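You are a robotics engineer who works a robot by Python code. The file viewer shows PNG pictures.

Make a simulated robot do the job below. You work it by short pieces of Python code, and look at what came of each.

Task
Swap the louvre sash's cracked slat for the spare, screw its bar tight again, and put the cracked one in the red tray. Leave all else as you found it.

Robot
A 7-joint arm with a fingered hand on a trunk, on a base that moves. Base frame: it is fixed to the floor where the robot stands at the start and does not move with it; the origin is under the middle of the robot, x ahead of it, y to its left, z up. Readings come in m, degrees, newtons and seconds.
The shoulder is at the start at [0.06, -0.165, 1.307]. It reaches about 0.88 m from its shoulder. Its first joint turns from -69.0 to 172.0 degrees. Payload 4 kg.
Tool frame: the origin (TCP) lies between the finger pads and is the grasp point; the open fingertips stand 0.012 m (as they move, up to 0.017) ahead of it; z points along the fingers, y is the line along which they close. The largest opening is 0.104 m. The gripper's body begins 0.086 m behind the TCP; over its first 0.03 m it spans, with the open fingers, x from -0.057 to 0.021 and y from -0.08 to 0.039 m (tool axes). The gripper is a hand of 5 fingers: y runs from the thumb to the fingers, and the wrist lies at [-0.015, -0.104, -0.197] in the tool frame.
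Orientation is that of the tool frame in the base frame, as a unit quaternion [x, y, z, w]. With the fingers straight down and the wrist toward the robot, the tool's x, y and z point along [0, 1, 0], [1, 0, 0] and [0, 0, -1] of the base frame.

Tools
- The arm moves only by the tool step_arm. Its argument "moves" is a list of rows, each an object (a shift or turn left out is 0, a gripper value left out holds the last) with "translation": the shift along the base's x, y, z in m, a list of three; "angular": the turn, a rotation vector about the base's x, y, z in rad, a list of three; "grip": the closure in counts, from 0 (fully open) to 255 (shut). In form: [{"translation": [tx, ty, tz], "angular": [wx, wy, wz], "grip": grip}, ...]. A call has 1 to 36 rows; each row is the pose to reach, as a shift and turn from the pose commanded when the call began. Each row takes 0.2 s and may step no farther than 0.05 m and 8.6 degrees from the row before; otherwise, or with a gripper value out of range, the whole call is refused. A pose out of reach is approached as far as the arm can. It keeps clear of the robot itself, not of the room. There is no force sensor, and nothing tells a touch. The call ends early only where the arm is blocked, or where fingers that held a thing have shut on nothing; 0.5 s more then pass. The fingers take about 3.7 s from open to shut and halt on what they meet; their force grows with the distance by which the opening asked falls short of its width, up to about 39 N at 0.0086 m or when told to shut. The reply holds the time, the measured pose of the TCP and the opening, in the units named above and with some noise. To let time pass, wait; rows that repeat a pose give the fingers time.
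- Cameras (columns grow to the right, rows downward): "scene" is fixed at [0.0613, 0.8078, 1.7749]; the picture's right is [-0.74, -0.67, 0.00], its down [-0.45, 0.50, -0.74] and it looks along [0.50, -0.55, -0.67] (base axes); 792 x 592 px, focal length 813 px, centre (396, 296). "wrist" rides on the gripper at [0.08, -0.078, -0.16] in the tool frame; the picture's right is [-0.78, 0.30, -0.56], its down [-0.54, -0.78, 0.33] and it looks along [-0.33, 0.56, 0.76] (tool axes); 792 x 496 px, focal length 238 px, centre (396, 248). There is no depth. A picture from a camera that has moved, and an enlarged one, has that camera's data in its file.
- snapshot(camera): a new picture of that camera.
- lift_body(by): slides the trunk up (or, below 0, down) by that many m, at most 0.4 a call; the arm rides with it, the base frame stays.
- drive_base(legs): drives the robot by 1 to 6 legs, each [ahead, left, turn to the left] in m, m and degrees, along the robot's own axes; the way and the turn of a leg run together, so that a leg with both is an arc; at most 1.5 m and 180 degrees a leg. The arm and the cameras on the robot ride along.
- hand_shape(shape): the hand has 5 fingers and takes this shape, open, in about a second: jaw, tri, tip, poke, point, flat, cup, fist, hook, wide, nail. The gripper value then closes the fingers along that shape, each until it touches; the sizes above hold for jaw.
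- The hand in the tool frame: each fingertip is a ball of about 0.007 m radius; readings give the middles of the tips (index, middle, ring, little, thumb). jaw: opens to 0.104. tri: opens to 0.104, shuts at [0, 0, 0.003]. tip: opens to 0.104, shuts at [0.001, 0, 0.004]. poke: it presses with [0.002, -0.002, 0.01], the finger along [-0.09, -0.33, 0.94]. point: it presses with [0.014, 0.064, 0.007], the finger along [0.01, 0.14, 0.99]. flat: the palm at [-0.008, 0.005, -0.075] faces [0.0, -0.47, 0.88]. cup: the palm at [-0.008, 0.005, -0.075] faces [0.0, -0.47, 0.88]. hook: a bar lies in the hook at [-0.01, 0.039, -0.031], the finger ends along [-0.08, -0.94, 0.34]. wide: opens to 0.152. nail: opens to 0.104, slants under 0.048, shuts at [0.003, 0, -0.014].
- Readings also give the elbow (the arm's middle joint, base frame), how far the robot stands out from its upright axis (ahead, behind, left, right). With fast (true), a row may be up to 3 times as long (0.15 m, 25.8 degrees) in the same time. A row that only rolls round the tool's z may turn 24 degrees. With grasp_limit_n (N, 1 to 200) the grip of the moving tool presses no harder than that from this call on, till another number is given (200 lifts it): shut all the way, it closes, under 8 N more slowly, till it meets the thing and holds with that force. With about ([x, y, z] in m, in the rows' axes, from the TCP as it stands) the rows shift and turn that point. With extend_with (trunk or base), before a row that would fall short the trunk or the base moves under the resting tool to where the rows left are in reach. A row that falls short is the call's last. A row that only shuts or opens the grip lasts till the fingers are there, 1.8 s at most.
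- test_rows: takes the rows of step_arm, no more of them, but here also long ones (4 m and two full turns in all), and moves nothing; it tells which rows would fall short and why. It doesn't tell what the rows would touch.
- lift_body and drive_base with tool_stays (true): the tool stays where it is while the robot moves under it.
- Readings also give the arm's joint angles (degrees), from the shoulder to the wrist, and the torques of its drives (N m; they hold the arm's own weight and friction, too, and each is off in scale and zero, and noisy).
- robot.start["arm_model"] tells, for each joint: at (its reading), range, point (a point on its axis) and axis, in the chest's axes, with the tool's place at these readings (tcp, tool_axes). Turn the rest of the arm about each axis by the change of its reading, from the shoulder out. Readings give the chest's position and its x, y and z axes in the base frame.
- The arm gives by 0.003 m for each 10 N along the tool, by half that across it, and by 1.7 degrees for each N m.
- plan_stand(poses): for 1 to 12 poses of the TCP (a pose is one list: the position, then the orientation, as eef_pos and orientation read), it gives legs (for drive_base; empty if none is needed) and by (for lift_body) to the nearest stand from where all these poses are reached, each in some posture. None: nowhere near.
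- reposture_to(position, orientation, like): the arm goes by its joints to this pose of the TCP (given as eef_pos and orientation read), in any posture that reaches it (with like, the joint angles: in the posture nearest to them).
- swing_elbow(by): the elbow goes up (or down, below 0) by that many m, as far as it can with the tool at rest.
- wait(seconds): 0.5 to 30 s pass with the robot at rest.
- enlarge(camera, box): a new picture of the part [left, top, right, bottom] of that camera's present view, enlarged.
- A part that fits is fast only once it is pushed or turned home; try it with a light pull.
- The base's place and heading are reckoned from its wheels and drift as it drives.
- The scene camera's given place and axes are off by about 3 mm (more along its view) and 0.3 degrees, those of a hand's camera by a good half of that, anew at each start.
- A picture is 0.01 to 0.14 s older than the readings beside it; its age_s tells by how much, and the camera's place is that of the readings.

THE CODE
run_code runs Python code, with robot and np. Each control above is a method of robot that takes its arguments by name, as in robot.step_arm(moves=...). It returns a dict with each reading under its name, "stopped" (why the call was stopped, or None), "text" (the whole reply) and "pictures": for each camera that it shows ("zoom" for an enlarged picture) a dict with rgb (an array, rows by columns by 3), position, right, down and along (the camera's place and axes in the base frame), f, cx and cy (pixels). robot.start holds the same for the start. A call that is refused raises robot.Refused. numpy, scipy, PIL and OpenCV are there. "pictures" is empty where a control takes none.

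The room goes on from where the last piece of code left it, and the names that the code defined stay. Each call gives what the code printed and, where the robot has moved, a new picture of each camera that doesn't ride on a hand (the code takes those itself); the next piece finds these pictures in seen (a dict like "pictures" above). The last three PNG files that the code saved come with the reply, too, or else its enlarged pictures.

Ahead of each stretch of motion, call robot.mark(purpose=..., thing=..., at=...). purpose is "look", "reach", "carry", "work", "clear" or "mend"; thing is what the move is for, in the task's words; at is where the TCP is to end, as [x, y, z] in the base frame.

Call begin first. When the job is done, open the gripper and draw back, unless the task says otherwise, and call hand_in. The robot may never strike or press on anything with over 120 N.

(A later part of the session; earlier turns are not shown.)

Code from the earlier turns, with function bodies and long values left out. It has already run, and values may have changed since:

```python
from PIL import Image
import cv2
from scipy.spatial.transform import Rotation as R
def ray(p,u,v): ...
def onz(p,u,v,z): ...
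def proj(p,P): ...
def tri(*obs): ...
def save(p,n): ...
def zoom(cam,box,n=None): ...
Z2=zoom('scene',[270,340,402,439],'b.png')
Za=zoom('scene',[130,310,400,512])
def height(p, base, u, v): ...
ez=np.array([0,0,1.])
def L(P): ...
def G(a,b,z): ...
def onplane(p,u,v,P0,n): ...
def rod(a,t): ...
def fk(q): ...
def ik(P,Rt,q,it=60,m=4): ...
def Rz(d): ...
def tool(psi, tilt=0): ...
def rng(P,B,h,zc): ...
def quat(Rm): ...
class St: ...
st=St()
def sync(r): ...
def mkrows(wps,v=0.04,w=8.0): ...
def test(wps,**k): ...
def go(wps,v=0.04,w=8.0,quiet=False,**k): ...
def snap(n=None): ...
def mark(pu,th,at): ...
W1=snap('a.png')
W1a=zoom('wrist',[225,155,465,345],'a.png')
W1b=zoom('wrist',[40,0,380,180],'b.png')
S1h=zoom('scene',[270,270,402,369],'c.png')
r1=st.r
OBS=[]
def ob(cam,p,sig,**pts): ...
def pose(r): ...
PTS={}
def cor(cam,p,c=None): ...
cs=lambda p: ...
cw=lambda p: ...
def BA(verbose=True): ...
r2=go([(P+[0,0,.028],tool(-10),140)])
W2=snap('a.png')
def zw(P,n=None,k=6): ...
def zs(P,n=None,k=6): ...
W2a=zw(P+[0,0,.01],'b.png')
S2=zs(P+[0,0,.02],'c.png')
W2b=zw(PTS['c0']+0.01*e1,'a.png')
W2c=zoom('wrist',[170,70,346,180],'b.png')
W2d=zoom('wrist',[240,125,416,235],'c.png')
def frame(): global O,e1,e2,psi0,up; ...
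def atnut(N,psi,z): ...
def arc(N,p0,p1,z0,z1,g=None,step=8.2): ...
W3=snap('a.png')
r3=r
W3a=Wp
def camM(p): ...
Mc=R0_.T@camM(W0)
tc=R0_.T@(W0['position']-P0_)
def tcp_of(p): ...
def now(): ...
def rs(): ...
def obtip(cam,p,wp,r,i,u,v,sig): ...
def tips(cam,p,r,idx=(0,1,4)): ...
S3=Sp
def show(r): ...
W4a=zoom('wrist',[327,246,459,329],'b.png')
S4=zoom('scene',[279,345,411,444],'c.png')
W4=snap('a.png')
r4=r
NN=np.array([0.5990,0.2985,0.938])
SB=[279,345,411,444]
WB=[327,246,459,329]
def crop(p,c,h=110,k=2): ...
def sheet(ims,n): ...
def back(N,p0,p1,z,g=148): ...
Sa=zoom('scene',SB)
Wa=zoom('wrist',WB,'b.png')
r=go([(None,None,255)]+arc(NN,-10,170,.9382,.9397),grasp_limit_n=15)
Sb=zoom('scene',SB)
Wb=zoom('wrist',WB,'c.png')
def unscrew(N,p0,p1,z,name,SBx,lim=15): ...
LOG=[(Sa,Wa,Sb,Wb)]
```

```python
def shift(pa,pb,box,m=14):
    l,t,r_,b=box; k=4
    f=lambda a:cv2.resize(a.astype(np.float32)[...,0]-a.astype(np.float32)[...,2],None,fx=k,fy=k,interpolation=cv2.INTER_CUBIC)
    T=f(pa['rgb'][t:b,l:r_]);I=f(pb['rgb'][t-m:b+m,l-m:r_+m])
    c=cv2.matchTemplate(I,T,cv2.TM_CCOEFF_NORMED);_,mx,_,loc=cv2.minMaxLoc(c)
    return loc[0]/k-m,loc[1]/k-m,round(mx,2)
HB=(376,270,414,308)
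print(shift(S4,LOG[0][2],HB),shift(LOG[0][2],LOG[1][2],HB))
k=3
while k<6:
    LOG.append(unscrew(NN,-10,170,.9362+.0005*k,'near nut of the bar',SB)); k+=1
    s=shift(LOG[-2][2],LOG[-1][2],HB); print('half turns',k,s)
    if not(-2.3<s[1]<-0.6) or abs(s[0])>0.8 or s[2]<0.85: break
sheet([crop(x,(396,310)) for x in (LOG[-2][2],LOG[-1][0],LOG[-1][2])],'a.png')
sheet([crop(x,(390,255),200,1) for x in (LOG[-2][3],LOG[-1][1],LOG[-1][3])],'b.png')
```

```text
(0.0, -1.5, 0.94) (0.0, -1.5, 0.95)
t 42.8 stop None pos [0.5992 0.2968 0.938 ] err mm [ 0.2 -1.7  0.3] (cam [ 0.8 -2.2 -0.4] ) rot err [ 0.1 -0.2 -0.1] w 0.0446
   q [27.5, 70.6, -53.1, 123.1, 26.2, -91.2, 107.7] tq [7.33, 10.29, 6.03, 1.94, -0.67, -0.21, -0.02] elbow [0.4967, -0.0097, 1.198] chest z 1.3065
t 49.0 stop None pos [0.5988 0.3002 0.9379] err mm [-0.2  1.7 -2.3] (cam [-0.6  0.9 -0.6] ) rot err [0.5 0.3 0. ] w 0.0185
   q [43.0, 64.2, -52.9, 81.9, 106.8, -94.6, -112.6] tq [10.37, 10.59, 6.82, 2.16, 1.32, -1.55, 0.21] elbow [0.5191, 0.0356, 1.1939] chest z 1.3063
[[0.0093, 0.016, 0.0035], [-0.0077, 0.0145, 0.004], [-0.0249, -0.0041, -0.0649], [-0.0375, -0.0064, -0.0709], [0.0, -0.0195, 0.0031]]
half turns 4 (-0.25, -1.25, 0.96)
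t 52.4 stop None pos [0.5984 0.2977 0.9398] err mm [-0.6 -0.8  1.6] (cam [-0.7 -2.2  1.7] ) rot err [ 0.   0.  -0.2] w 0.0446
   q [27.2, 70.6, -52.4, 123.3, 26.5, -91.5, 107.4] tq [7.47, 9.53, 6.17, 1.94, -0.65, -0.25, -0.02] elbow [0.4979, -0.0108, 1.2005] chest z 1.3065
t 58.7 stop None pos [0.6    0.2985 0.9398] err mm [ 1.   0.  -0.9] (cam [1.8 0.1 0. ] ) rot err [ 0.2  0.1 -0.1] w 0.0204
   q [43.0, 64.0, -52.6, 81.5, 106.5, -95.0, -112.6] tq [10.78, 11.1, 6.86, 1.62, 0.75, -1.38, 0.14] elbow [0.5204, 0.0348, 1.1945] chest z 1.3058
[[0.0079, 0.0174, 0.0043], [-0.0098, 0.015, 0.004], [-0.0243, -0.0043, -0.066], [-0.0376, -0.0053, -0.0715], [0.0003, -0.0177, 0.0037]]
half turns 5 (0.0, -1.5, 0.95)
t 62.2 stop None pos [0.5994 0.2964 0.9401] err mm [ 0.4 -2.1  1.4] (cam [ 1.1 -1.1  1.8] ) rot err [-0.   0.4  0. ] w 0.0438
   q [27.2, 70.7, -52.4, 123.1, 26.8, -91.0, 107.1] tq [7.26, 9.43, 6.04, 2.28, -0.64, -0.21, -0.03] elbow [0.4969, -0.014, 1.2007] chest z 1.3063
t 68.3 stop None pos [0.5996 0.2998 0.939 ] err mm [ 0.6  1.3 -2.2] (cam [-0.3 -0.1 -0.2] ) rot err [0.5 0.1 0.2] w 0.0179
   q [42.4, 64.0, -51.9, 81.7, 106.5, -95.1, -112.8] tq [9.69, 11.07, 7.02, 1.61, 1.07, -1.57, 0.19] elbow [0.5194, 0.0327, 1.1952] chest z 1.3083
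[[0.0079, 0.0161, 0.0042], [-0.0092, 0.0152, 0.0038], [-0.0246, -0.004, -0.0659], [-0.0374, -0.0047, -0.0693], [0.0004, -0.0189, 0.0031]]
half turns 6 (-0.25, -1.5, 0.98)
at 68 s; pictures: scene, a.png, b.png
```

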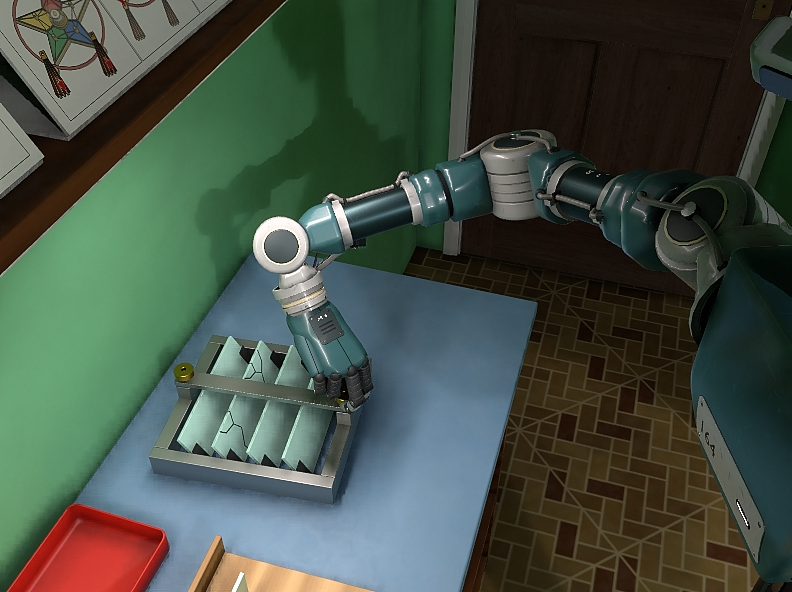

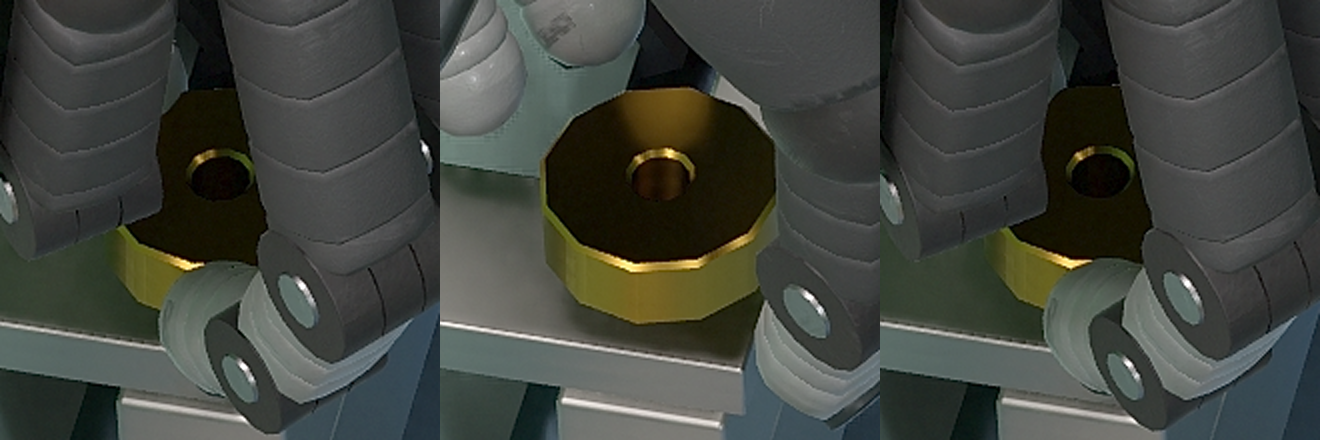

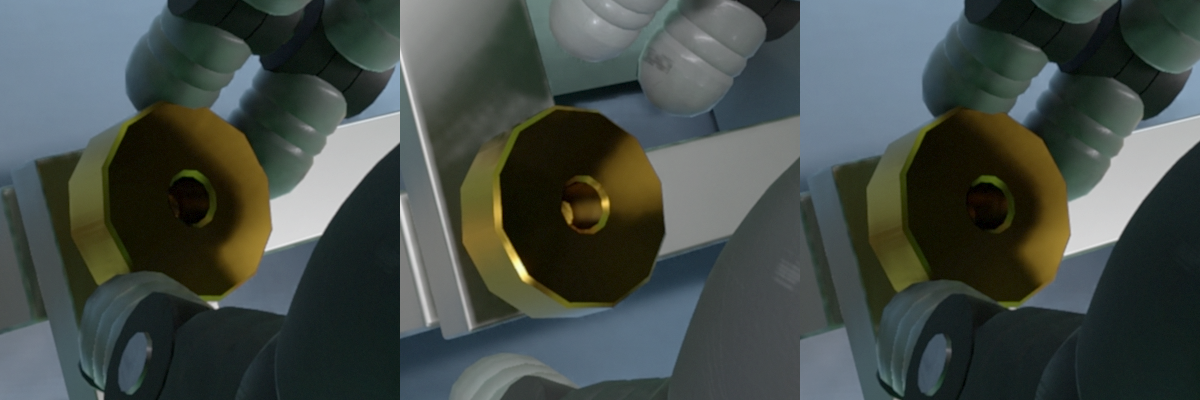

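```python
while k<12:
    LOG.append(unscrew(NN,-10,170,.9362+.0005*k,'near nut of the bar',SB)); k+=1
    hb=(376,270-int(1.4*(k-2)),414,308-int(1.4*(k-2)))
    s=shift(LOG[-2][2],LOG[-1][2],hb); print('half turns',k,s)
    if not(-2.3<s[1]<-0.6) or abs(s[0])>0.8 or s[2]<0.85: break
sheet([crop(x,(396,310)) for x in (LOG[-2][2],LOG[-1][0],LOG[-1][2])],'a.png')
sheet([crop(x,(390,255),200,1) for x in (LOG[-2][3],LOG[-1][1],LOG[-1][3])],'b.png')
```

```text
t 71.7 stop None pos [0.5989 0.2973 0.9401] err mm [-0.1 -1.2  0.9] (cam [ 1.6 -1.7  1.9] ) rot err [ 0.2 -0.  -0.1] w 0.0424
   q [27.2, 70.6, -52.2, 123.2, 26.7, -91.2, 107.3] tq [7.35, 9.64, 5.98, 2.1, -0.65, -0.25, -0.04] elbow [0.4971, -0.0147, 1.2015] chest z 1.3063
t 77.8 stop None pos [0.5998 0.2987 0.9402] err mm [ 0.8  0.2 -1.5] (cam [ 0.4 -0.7  0.1] ) rot err [ 0.1 -0.2 -0.1] w 0.016
   q [43.7, 64.5, -53.8, 81.9, 107.0, -94.4, -112.5] tq [9.73, 12.27, 6.81, 1.84, 0.89, -1.37, 0.19] elbow [0.5177, 0.0383, 1.1966] chest z 1.3062
[[0.0099, 0.0161, 0.0041], [-0.0083, 0.0162, 0.0049], [-0.0246, -0.0034, -0.0645], [-0.0364, -0.0058, -0.0707], [-0.0007, -0.0175, 0.0029]]
half turns 7 (0.0, -1.5, 0.98)
t 81.4 stop None pos [0.5994 0.2968 0.9405] err mm [ 0.4 -1.7  0.8] (cam [ 2.4 -2.4  1.2] ) rot err [ 0.1  0.1 -0.4] w 0.0445
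   q [27.0, 70.7, -51.9, 123.2, 26.8, -91.5, 107.1] tq [6.99, 9.16, 6.38, 2.36, -0.67, -0.04, -0.03] elbow [0.4957, -0.0156, 1.1964] chest z 1.3073
t 87.7 stop None pos [0.5989 0.2987 0.9413] err mm [-0.1  0.2 -0.9] (cam [ 1.4 -1.1 -0.8] ) rot err [ 0.5 -0.2 -0.1] w 0.0192
   q [42.7, 64.2, -52.1, 81.9, 106.5, -94.9, -112.5] tq [10.05, 11.24, 6.46, 0.39, -0.07, -0.84, 0.07] elbow [0.5198, 0.0356, 1.1972] chest z 1.3055
[[0.0089, 0.0155, 0.0038], [-0.0092, 0.0146, 0.0032], [-0.0243, -0.0042, -0.0652], [-0.0357, -0.0054, -0.0706], [-0.0002, -0.019, 0.0021]]
half turns 8 (1.5, -6.75, 0.96)
at 88 s; pictures: scene, a.png, b.png
```

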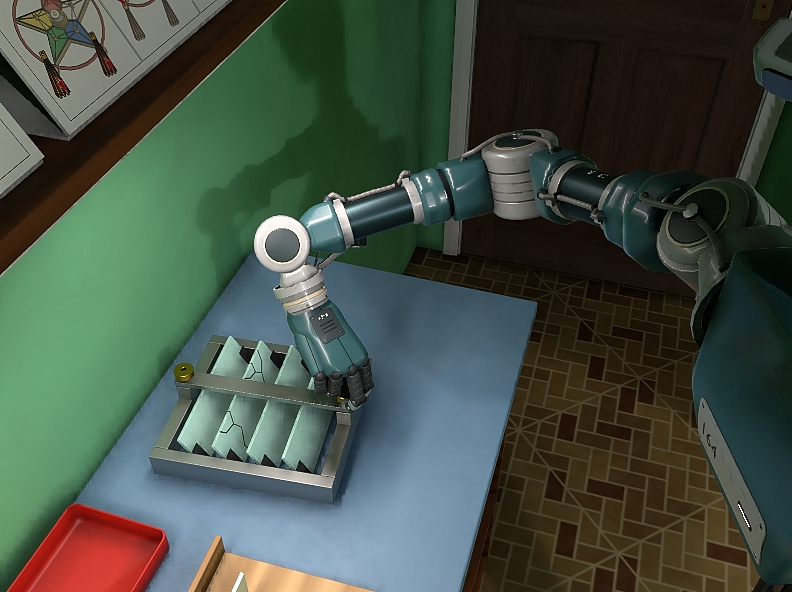

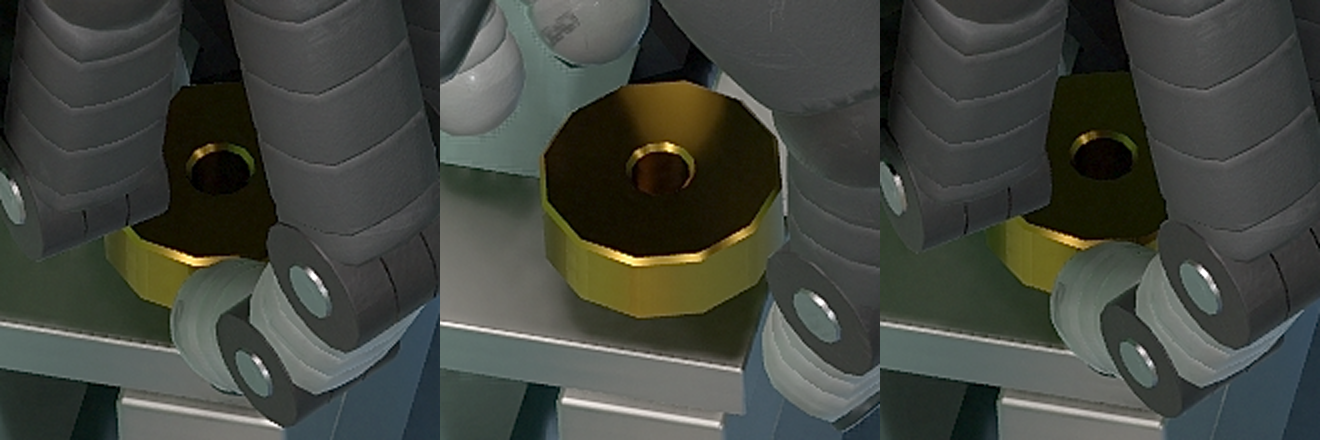

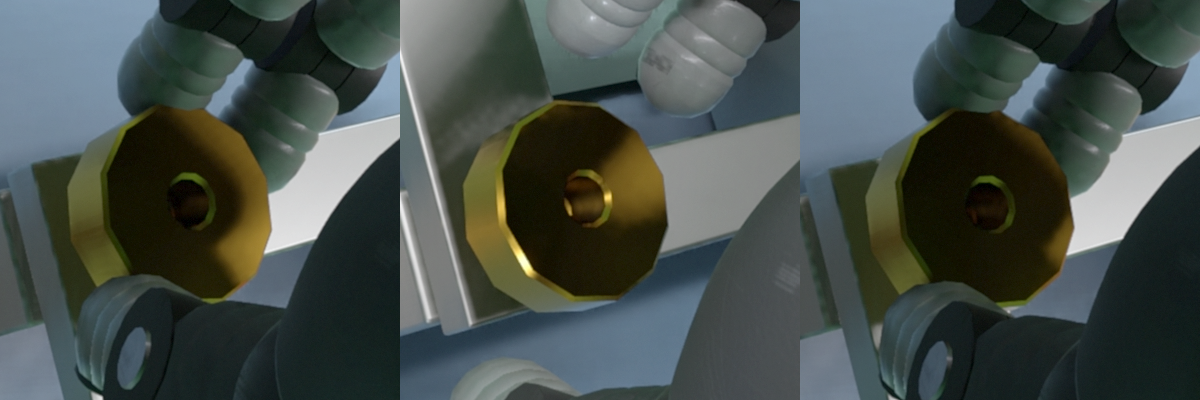

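```python
mark('carry','near nut of the bar',G(-.10,-.20,.8645))
PK1=G(-.10,-.20,0);PK2=G(.06,-.20,0)
test([(st.P+[0,0,.015],None),(G(-.11,-.06,.975),tool(135)),(PK1+.93*ez,tool(75)),(PK1+.8645*ez,tool(60))])
r=go([(st.P+[0,0,.013],None)],v=0.004)
assert abs(r['eef_pos'][2]-st.P[2])<0.002 and r['gripper_width']>0.012
r=go([(G(-.11,-.06,.975),tool(135)),(PK1+.93*ez,tool(75)),(PK1+.875*ez,tool(60))],v=0.025); print(r['fingertips'])
r5=r
S5=zoom('scene',SB,'a.png'); S5b=zs(st.P,'b.png'); W5a=zoom('wrist',WB); W5=snap('c.png')
```

```text
16 every row is in reach
fingertips at the last pose, as now bent (base frame): [[0.715, 0.151, 0.861], [0.73, 0.141, 0.861], [0.735, 0.117, 0.93], [0.744, 0.109, 0.936], [0.705, 0.116, 0.863]]
t 89.0 stop None pos [0.5997 0.2961 0.9541] err mm [ 0.7 -2.4 -1.1] (cam [ 0.4 -3.1 -0.7] ) rot err [ 0.2 -0.1 -0.3] w 0.0198
   q [43.5, 64.9, -51.5, 83.0, 107.0, -96.2, -111.0] tq [10.62, 9.68, 7.23, 1.49, 0.85, -0.32, -0.02] elbow [0.5197, 0.0318, 1.1998] chest z 1.3058
t 93.2 stop None pos [0.7156 0.1339 0.8736] err mm [ 0.6 -0.8 -1.4] (cam [ 0.2 -2.3 -0.1] ) rot err [-0.2  0.2  0.1] w 0.0187
   q [14.3, 91.8, -60.9, 83.2, 156.2, -17.9, -76.6] tq [4.64, 17.32, 6.14, -1.11, 0.32, 0.19, 0.01] elbow [0.4741, -0.0707, 1.3022] chest z 1.3061
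[[0.0086, 0.016, 0.0041], [-0.0085, 0.0138, 0.004], [-0.0243, -0.0042, -0.0652], [-0.0357, -0.0054, -0.0706], [0.0, -0.0195, 0.0028]]
at 93 s; pictures: scene, a.png, b.png, c.png
```

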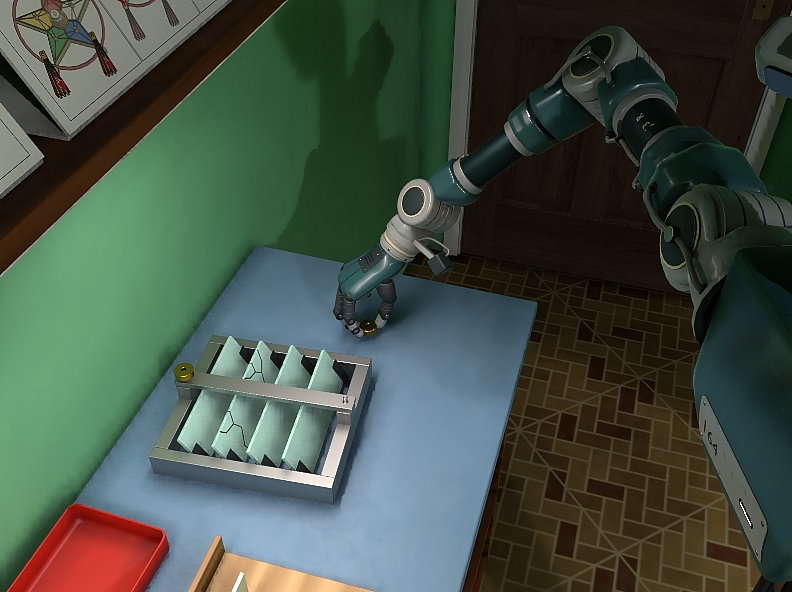

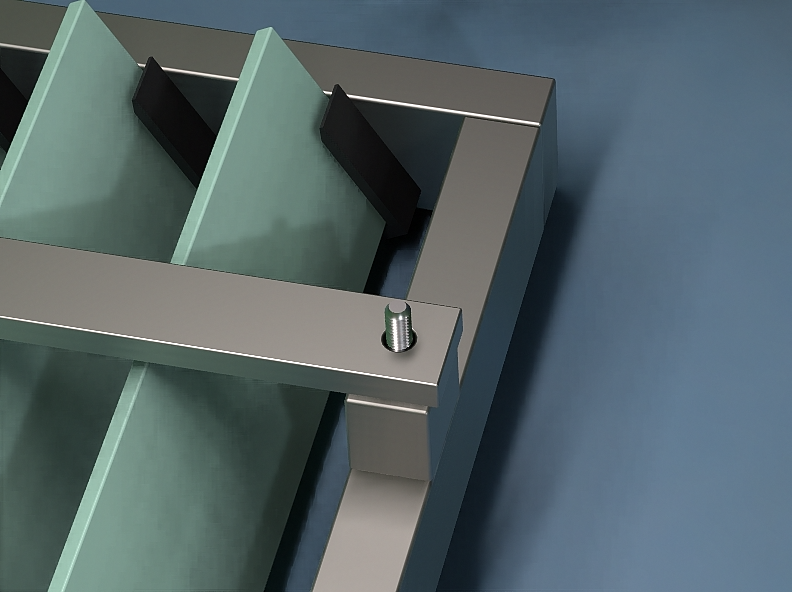

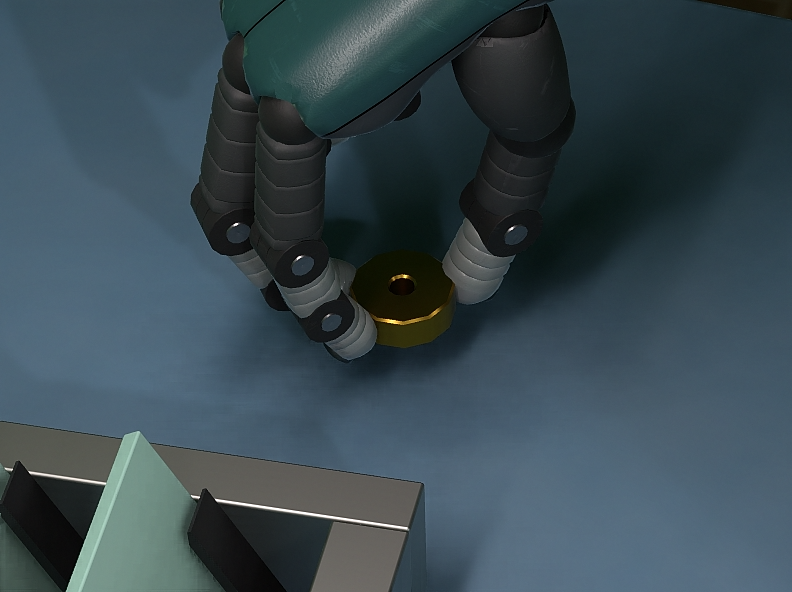

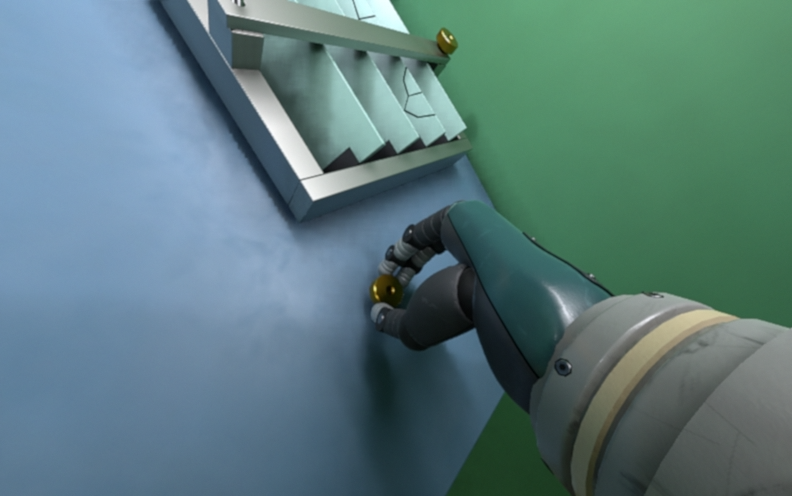

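```python
W5b=zoom('wrist',[240,140,372,223],'a.png');W5c=zoom('wrist',[360,10,492,93],'b.png');W5d=zoom('wrist',[350,85,482,168],'c.png')
for p in (W5b,W5c,W5d): print({k:np.round(proj(cw(p),PTS[k])) for k in ('nf','kr','kr2')})
```

```text
{'nf': array([1265., -620.]), 'kr': array([1015., -276.]), 'kr2': array([ 993., -187.])}
{'nf': array([548., 157.]), 'kr': array([298., 501.]), 'kr2': array([276., 590.])}
{'nf': array([ 608., -291.]), 'kr': array([358.,  53.]), 'kr2': array([336., 142.])}
at 93 s; pictures: a.png, b.png, c.png
```

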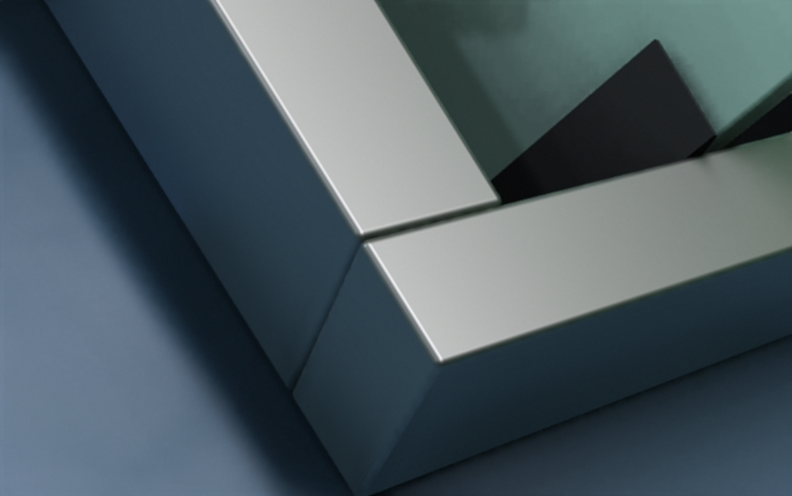

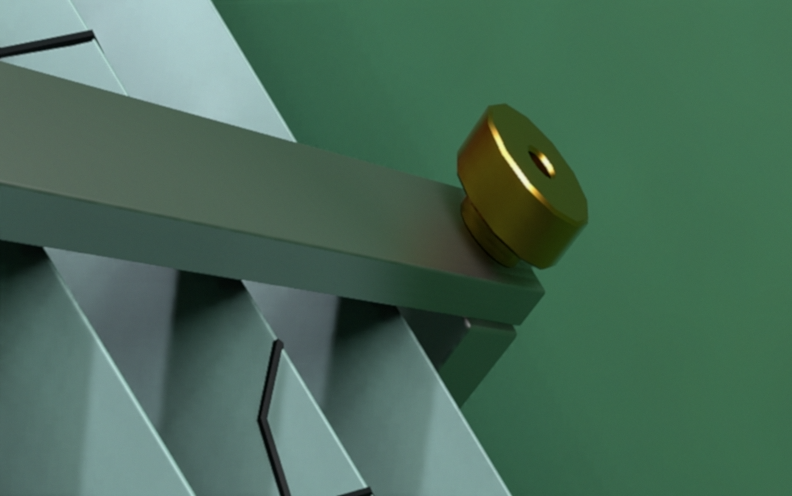

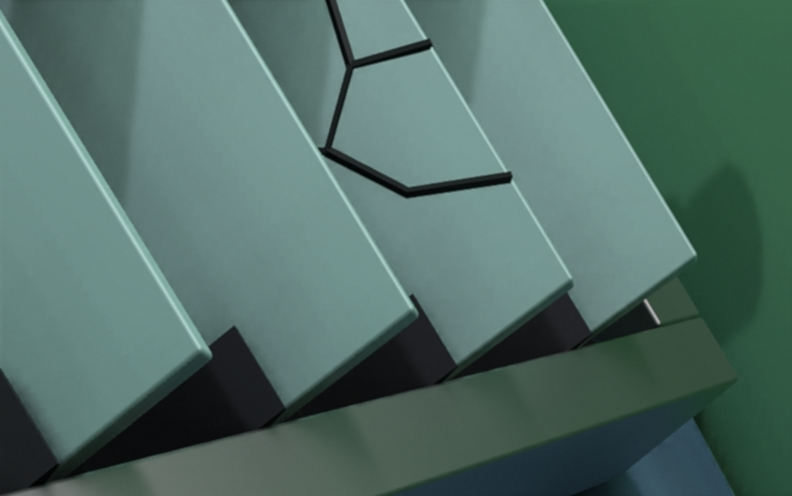

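```python
def fix(p,r):
    if p.get('fixed'): return p
    P,Rm=pose(r); M=Rm@Mc
    p['position']=(p['position']+P+Rm@tc)/2
    M=R.from_matrix((M+camM(p))/2).as_matrix()
    p['right'],p['down'],p['along']=M.T; p['fixed']=r['t']; return p
for ps,rr in [((W1,W1a,W1b),r1),((W2,W2a,W2b,W2c,W2d),r2),((W3,W3a),r3),((W4,W4a),r4),((W5,W5a,W5b,W5c,W5d),r5)]:
    for p in ps: fix(p,rr)
OBS[:]=[o for o in OBS if isinstance(o[2],str)]
TIP=[('s',S1h,W1a,r1,0,139,443,4),('s',S1h,W1a,r1,4,692,383,4),('w',W2a,W2a,r2,0,469,23,4),('w',W2a,W2a,r2,1,563,84,4),
('s',S2,W2a,r2,0,277,226,3),('s',S2,W2a,r2,1,340,191,3),('s',S2,W2a,r2,4,470,375,5),('s',S3,W3a,r3,0,333,346,4),('s',S3,W3a,r3,4,478,301,4),
('s',S5b,W5a,r5,0,351,334,4),('s',S5b,W5a,r5,4,473,279,4)]
for t in TIP: obtip(*t)
ob('w',W5b,4,c3=(441,362),c3b=(362,500));ob('s',Z2,2,c3b=(611,221))
ob('w',W5c,4,nf=(541,162));ob('w',W5d,4,kr=(351,66),kr2=(328,152),c2=(737,380));ob('s',Za,1.5,c2=(241,73))
ob('w',W5a,3,pn=(387,263));ob('s',S5b,2,pn=(402,285))
ob('w',W4a,4,nn=(388,255))
save(W5a,'a.png')
BA();frame()
```

```text
cal {'s': array([ 0.0015, -0.0029,  0.0037,  0.0019,  0.0049, -0.0042]), 'w': array([ 0.0001,  0.0009, -0.0027, -0.0024, -0.0004, -0.0004])} cost 19.252627407884088 65
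c0 [0.5307 0.396  0.8916] sd [0.4 0.5 1. ]
c1 [0.7477 0.5236 0.8902] sd [0.9 0.7 1.2]
c2 [0.868  0.3208 0.8896] sd [1.1 0.9 1.2]
c3 [0.65   0.1928 0.8911] sd [0.5 0.5 0.8]
c3b [0.6504 0.1933 0.8505] sd [0.6 0.5 0.9]
i0 [0.5558 0.3912 0.8909] sd [0.4 0.5 1.1]
kl [0.6995 0.4167 0.901 ] sd [0.9 0.5 1.3]
kl2 [0.6959 0.4074 0.8878] sd [0.9 0.5 1.4]
kr [0.7488 0.3341 0.9025] sd [0.6 0.5 0.9]
kr2 [0.749  0.3236 0.893 ] sd [0.6 0.5 0.9]
nf [0.7993 0.4175 0.9385] sd [0.7 0.6 1. ]
nn [0.5991 0.2988 0.9383] sd [0.3 0.3 0.6]
pn [0.7149 0.1327 0.8756] sd [0.8 0.4 1.1]
rk [0.5823 0.5381 0.8951] sd [0.8 0.8 1.3]
sp [0.5102 0.558  0.9194] sd [0.7 0.9 1.1]
[0.6992 0.3582 0.    ] 30.56403675575102 {'c0': array([-0.1258,  0.1183,  0.8916]), 'c1': array([0.1259, 0.1178, 0.8902]), 'i0': array([-0.1067,  0.1013,  0.8909]), 'kl': array([0.03  , 0.0502, 0.901 ]), 'kr': array([ 0.0305, -0.046 ,  0.9025]), 'nf': array([0.1164, 0.0002, 0.9385]), 'nn': array([-0.1164, -0.0002,  0.9383]), 'rk': array([-0.0091,  0.2144,  0.8951]), 'sp': array([-0.0611,  0.2682,  0.9194]), 'kl2': array([0.0222, 0.0441, 0.8878]), 'kr2': array([ 0.0253, -0.0551,  0.893 ]), 'c2': array([ 0.1263, -0.118 ,  0.8896]), 'c3': array([-0.1265, -0.1174,  0.8911]), 'c3b': array([-0.1259, -0.1171,  0.8505]), 'pn': array([-0.1011, -0.2021,  0.8756])}
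at 93 s; pictures: a.png
```

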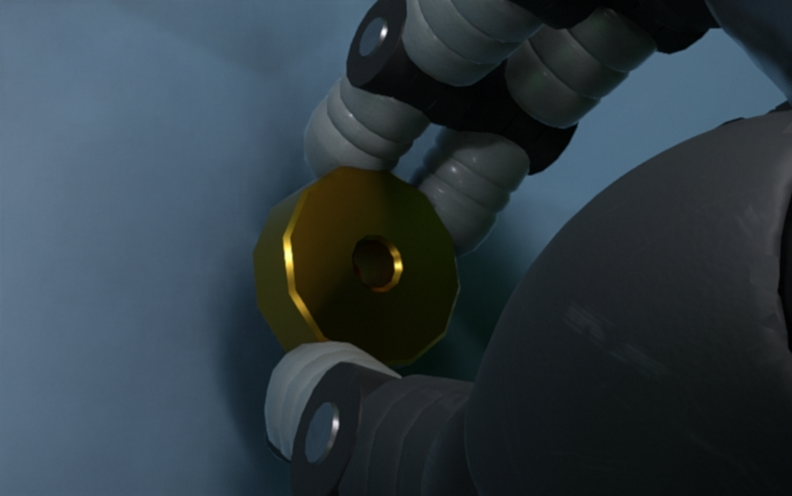

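```python
OBS[:]=[o for o in OBS if not(isinstance(o[2],str) and o[2]=='pn' and o[0]=='w')]; ob('w',W5a,3,pn=(377,264)); BA(False); print(PTS['pn'],PTS['c3b'],PTS['nf'],PTS['nn'])
r=go([(PK1+.8652*ez,None)],v=0.004)
Sa=zs(PK1+.865*ez)
mark('clear','near nut of the bar',st.P)
r=go([(None,None,148)])
Sb=zs(PK1+.865*ez)
sheet([crop(x,(396,296)) for x in (Sa,Sb)],'a.png')
NF=PTS['nf'].copy()
pre=[(PK1+.93*ez,tool(50)),(G(0,-.12,.985),tool(10)),(NF+[0,0,.03],tool(-35))]
test(pre)
rows,_=mkrows(pre+[(NF,None)]+[(None,tool(x)) for x in (20,60,80,90,95,100,105,110,115)],v=1,w=90)
print(robot.test_rows(moves=rows)['text'])
```

```text
[0.7141 0.1328 0.8751] [0.6504 0.1934 0.8503] [0.7993 0.4174 0.9385] [0.5991 0.2988 0.9384]
t 94.1 stop None pos [0.7155 0.1334 0.8649] err mm [ 0.5 -1.3 -0.3] (cam [ 0.2 -3.   0.8] ) rot err [-0.2  0.2  0.1] w 0.0187
   q [14.2, 90.6, -61.3, 82.2, 157.1, -17.7, -78.1] tq [4.08, 17.59, 5.97, -1.31, 0.34, 0.28, -0.02] elbow [0.4752, -0.0693, 1.2954] chest z 1.3061
t 95.8 stop None pos [0.7158 0.1332 0.8653] err mm [ 0.8 -1.5  0.1] (cam [ 0.3 -3.2  1.3] ) rot err [-0.2  0.2  0.1] w 0.0435
   q [14.2, 90.6, -61.3, 82.2, 157.1, -17.7, -78.1] tq [4.37, 17.14, 6.0, -1.29, 0.27, 0.17, 0.03] elbow [0.4752, -0.0693, 1.2954] chest z 1.3061
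13 every row is in reach
fingertips at the last pose, as now bent (base frame): [[0.828, 0.406, 0.965], [0.818, 0.392, 0.965], [0.779, 0.399, 1.025], [0.772, 0.39, 1.032], [0.775, 0.433, 0.966]]
would fall short: row 12, 13 (row 12: the arm is stretched; short by 0.001 m and 5.0 degrees; the last pose is in reach with the trunk moved by -0.1 m; with extend_with the robot looks for a place from which the rows are in reach)
fingertips at the last pose, as now bent (base frame): [[0.779, 0.438, 0.935], [0.795, 0.446, 0.935], [0.825, 0.42, 0.995], [0.836, 0.424, 1.002], [0.812, 0.388, 0.936]]
at 96 s; pictures: scene, a.png
```

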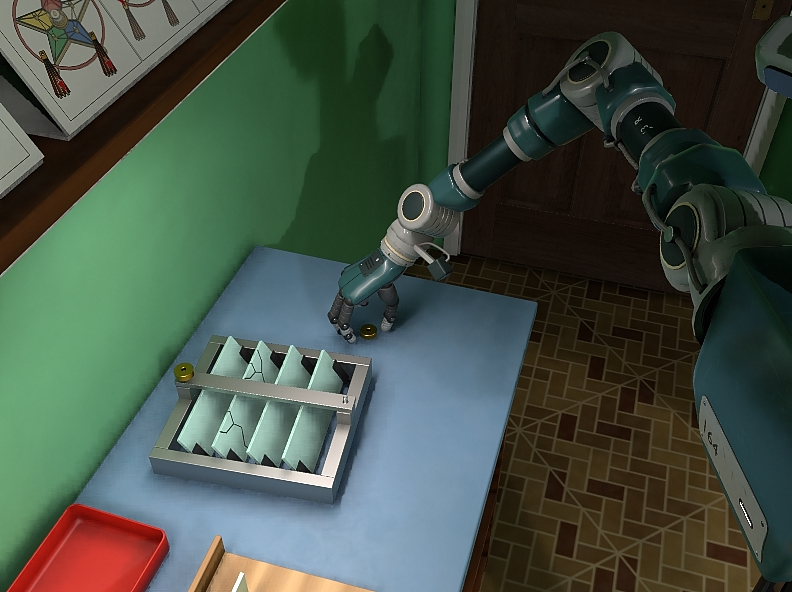

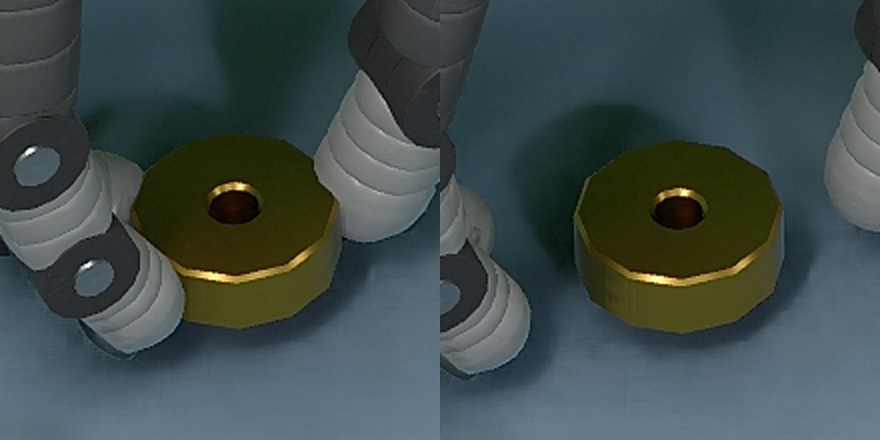

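```python
Spk1=Sb; Wpk1=fix(zoom('wrist',WB),r); rpk1=r
mark('reach','far nut of the bar',NF)
r6=go(pre[:2]+[(NF+[0,0,.035],tool(-33)),(NF+[0,0,.018],tool(-35))])
W6a=fix(zw(NF,'b.png'),r6); S6=zs(NF,'c.png'); W6=fix(snap('a.png'),r6)
print(proj(cw(W6a),NF),tips('w',W6a,r6),tips('s',S6,r6))
```

```text
t 100.1 stop None pos [0.7985 0.4177 0.9569] err mm [-0.8  0.3  0.4] (cam [ 0.5 -0.8 -0.5] ) rot err [ 0.   0.2 -0.2] w 0.0435
   q [55.2, 36.4, -47.8, 60.6, 19.7, -94.4, 92.6] tq [17.14, 4.38, 4.96, 2.94, -0.8, 0.1, 0.0] elbow [0.5238, 0.195, 1.1537] chest z 1.307
[399.0965 243.3634] [array([467.,  22.]), array([559.,  87.]), array([380., 428.])] [array([348., 171.]), array([426., 161.]), array([393., 344.])]
at 100 s; pictures: scene, b.png, c.png, a.png
```

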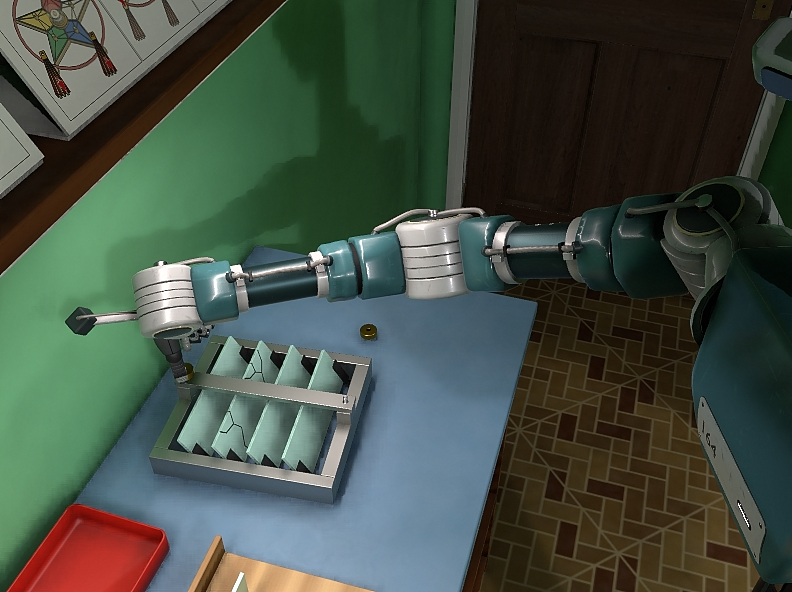

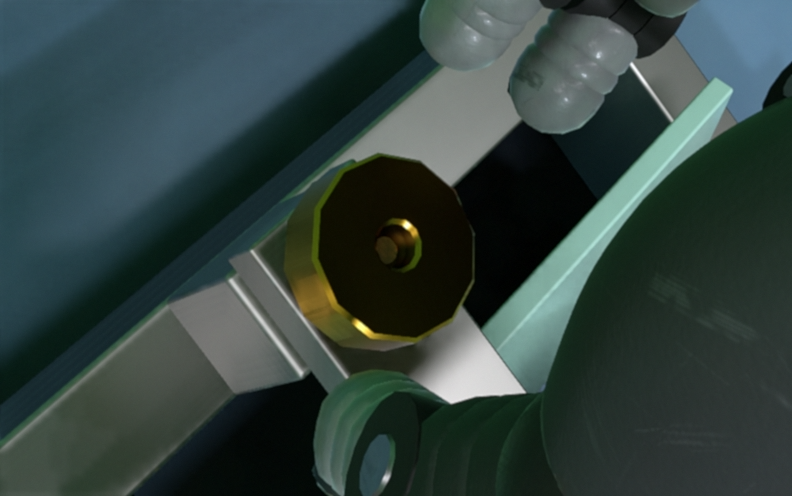

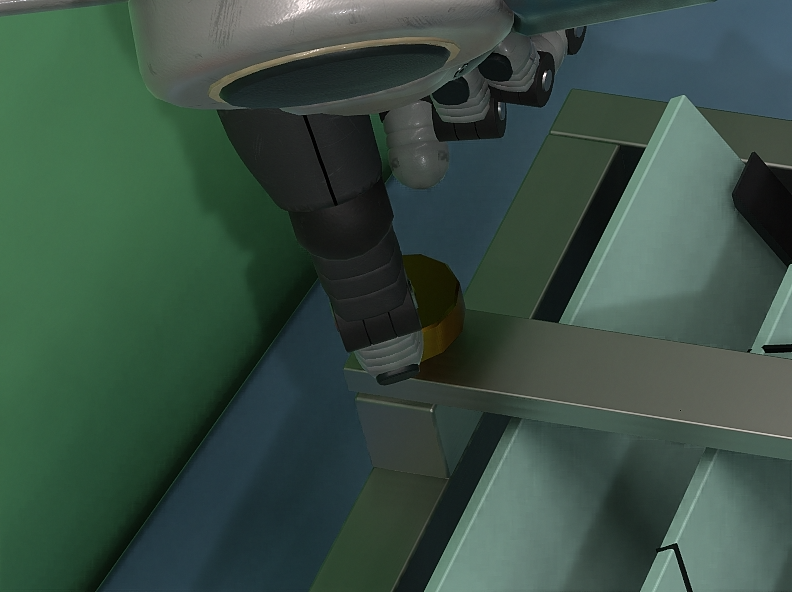

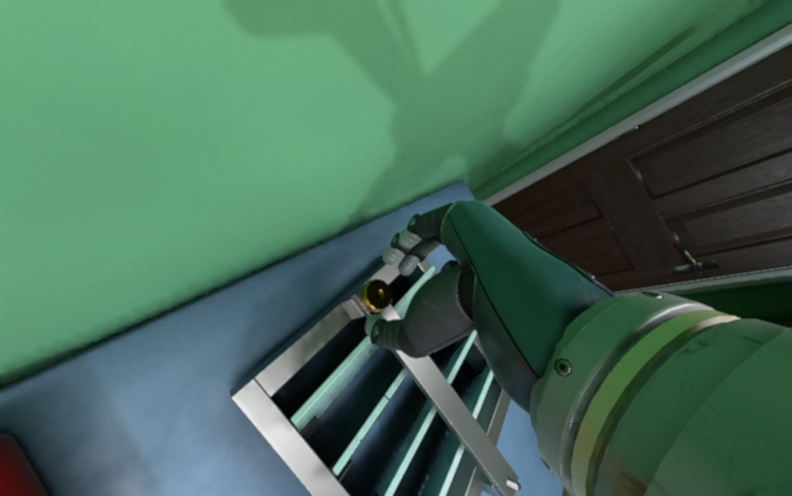

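```python
W6b=fix(zoom('wrist',[275,413,407,496]),r6); Image.fromarray((255*(W6b['rgb']/255.)**0.45).astype(np.uint8)).save('a.png')
W6c=fix(zoom('wrist',[420,413,552,496]),r6)
SF=[117,322,249,421]
r=go([atnut(NF,-35,.9365)+(160,)],v=0.012)
mark('work','unscrew the far nut of the bar',NF)
r=go([(None,None,255)]+arc(NF,-35,100,.9365,.937),grasp_limit_n=22); print(r['fingertips'])
Sb=zoom('scene',SF,'c.png');Wb=fix(zoom('wrist',WB,'b.png'),r); W7=fix(snap(),r); r7=r; W7a=Wb
LOGF=[(None,None,Sb,Wb)]; print(proj(cs(Sb),NF),proj(cw(Wb),NF))
```

```text
t 101.7 stop None pos [0.7994 0.4173 0.9376] err mm [ 0.1 -0.1  1.1] (cam [ 0.2 -1.1  1.1] ) rot err [ 0.   0.  -0.1] w 0.0399
   q [54.0, 35.5, -48.0, 58.6, 19.0, -92.0, 93.2] tq [16.02, 5.22, 5.06, 3.47, -0.79, -0.01, 0.04] elbow [0.5205, 0.2022, 1.1511] chest z 1.307
t 106.8 stop None pos [0.8008 0.4157 0.9371] err mm [ 1.5 -1.7  0.1] (cam [ 0.9 -3.9 -0.9] ) rot err [ 0.4 -0.1 -0. ] w 0.0191
   q [61.5, 40.2, -44.8, 27.2, 94.8, -73.2, -81.2] tq [18.58, 6.02, 4.58, 3.2, 0.62, 1.65, -0.26] elbow [0.5418, 0.1872, 1.1902] chest z 1.3067
[[0.009, 0.0155, 0.0042], [-0.0087, 0.0161, 0.0029], [-0.0252, -0.0052, -0.0656], [-0.0369, -0.0055, -0.07], [0.001, -0.0174, 0.0036]]
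[398.3678 283.0494] [393.1129 237.4799]
at 107 s; pictures: scene, a.png, c.png, b.png
```

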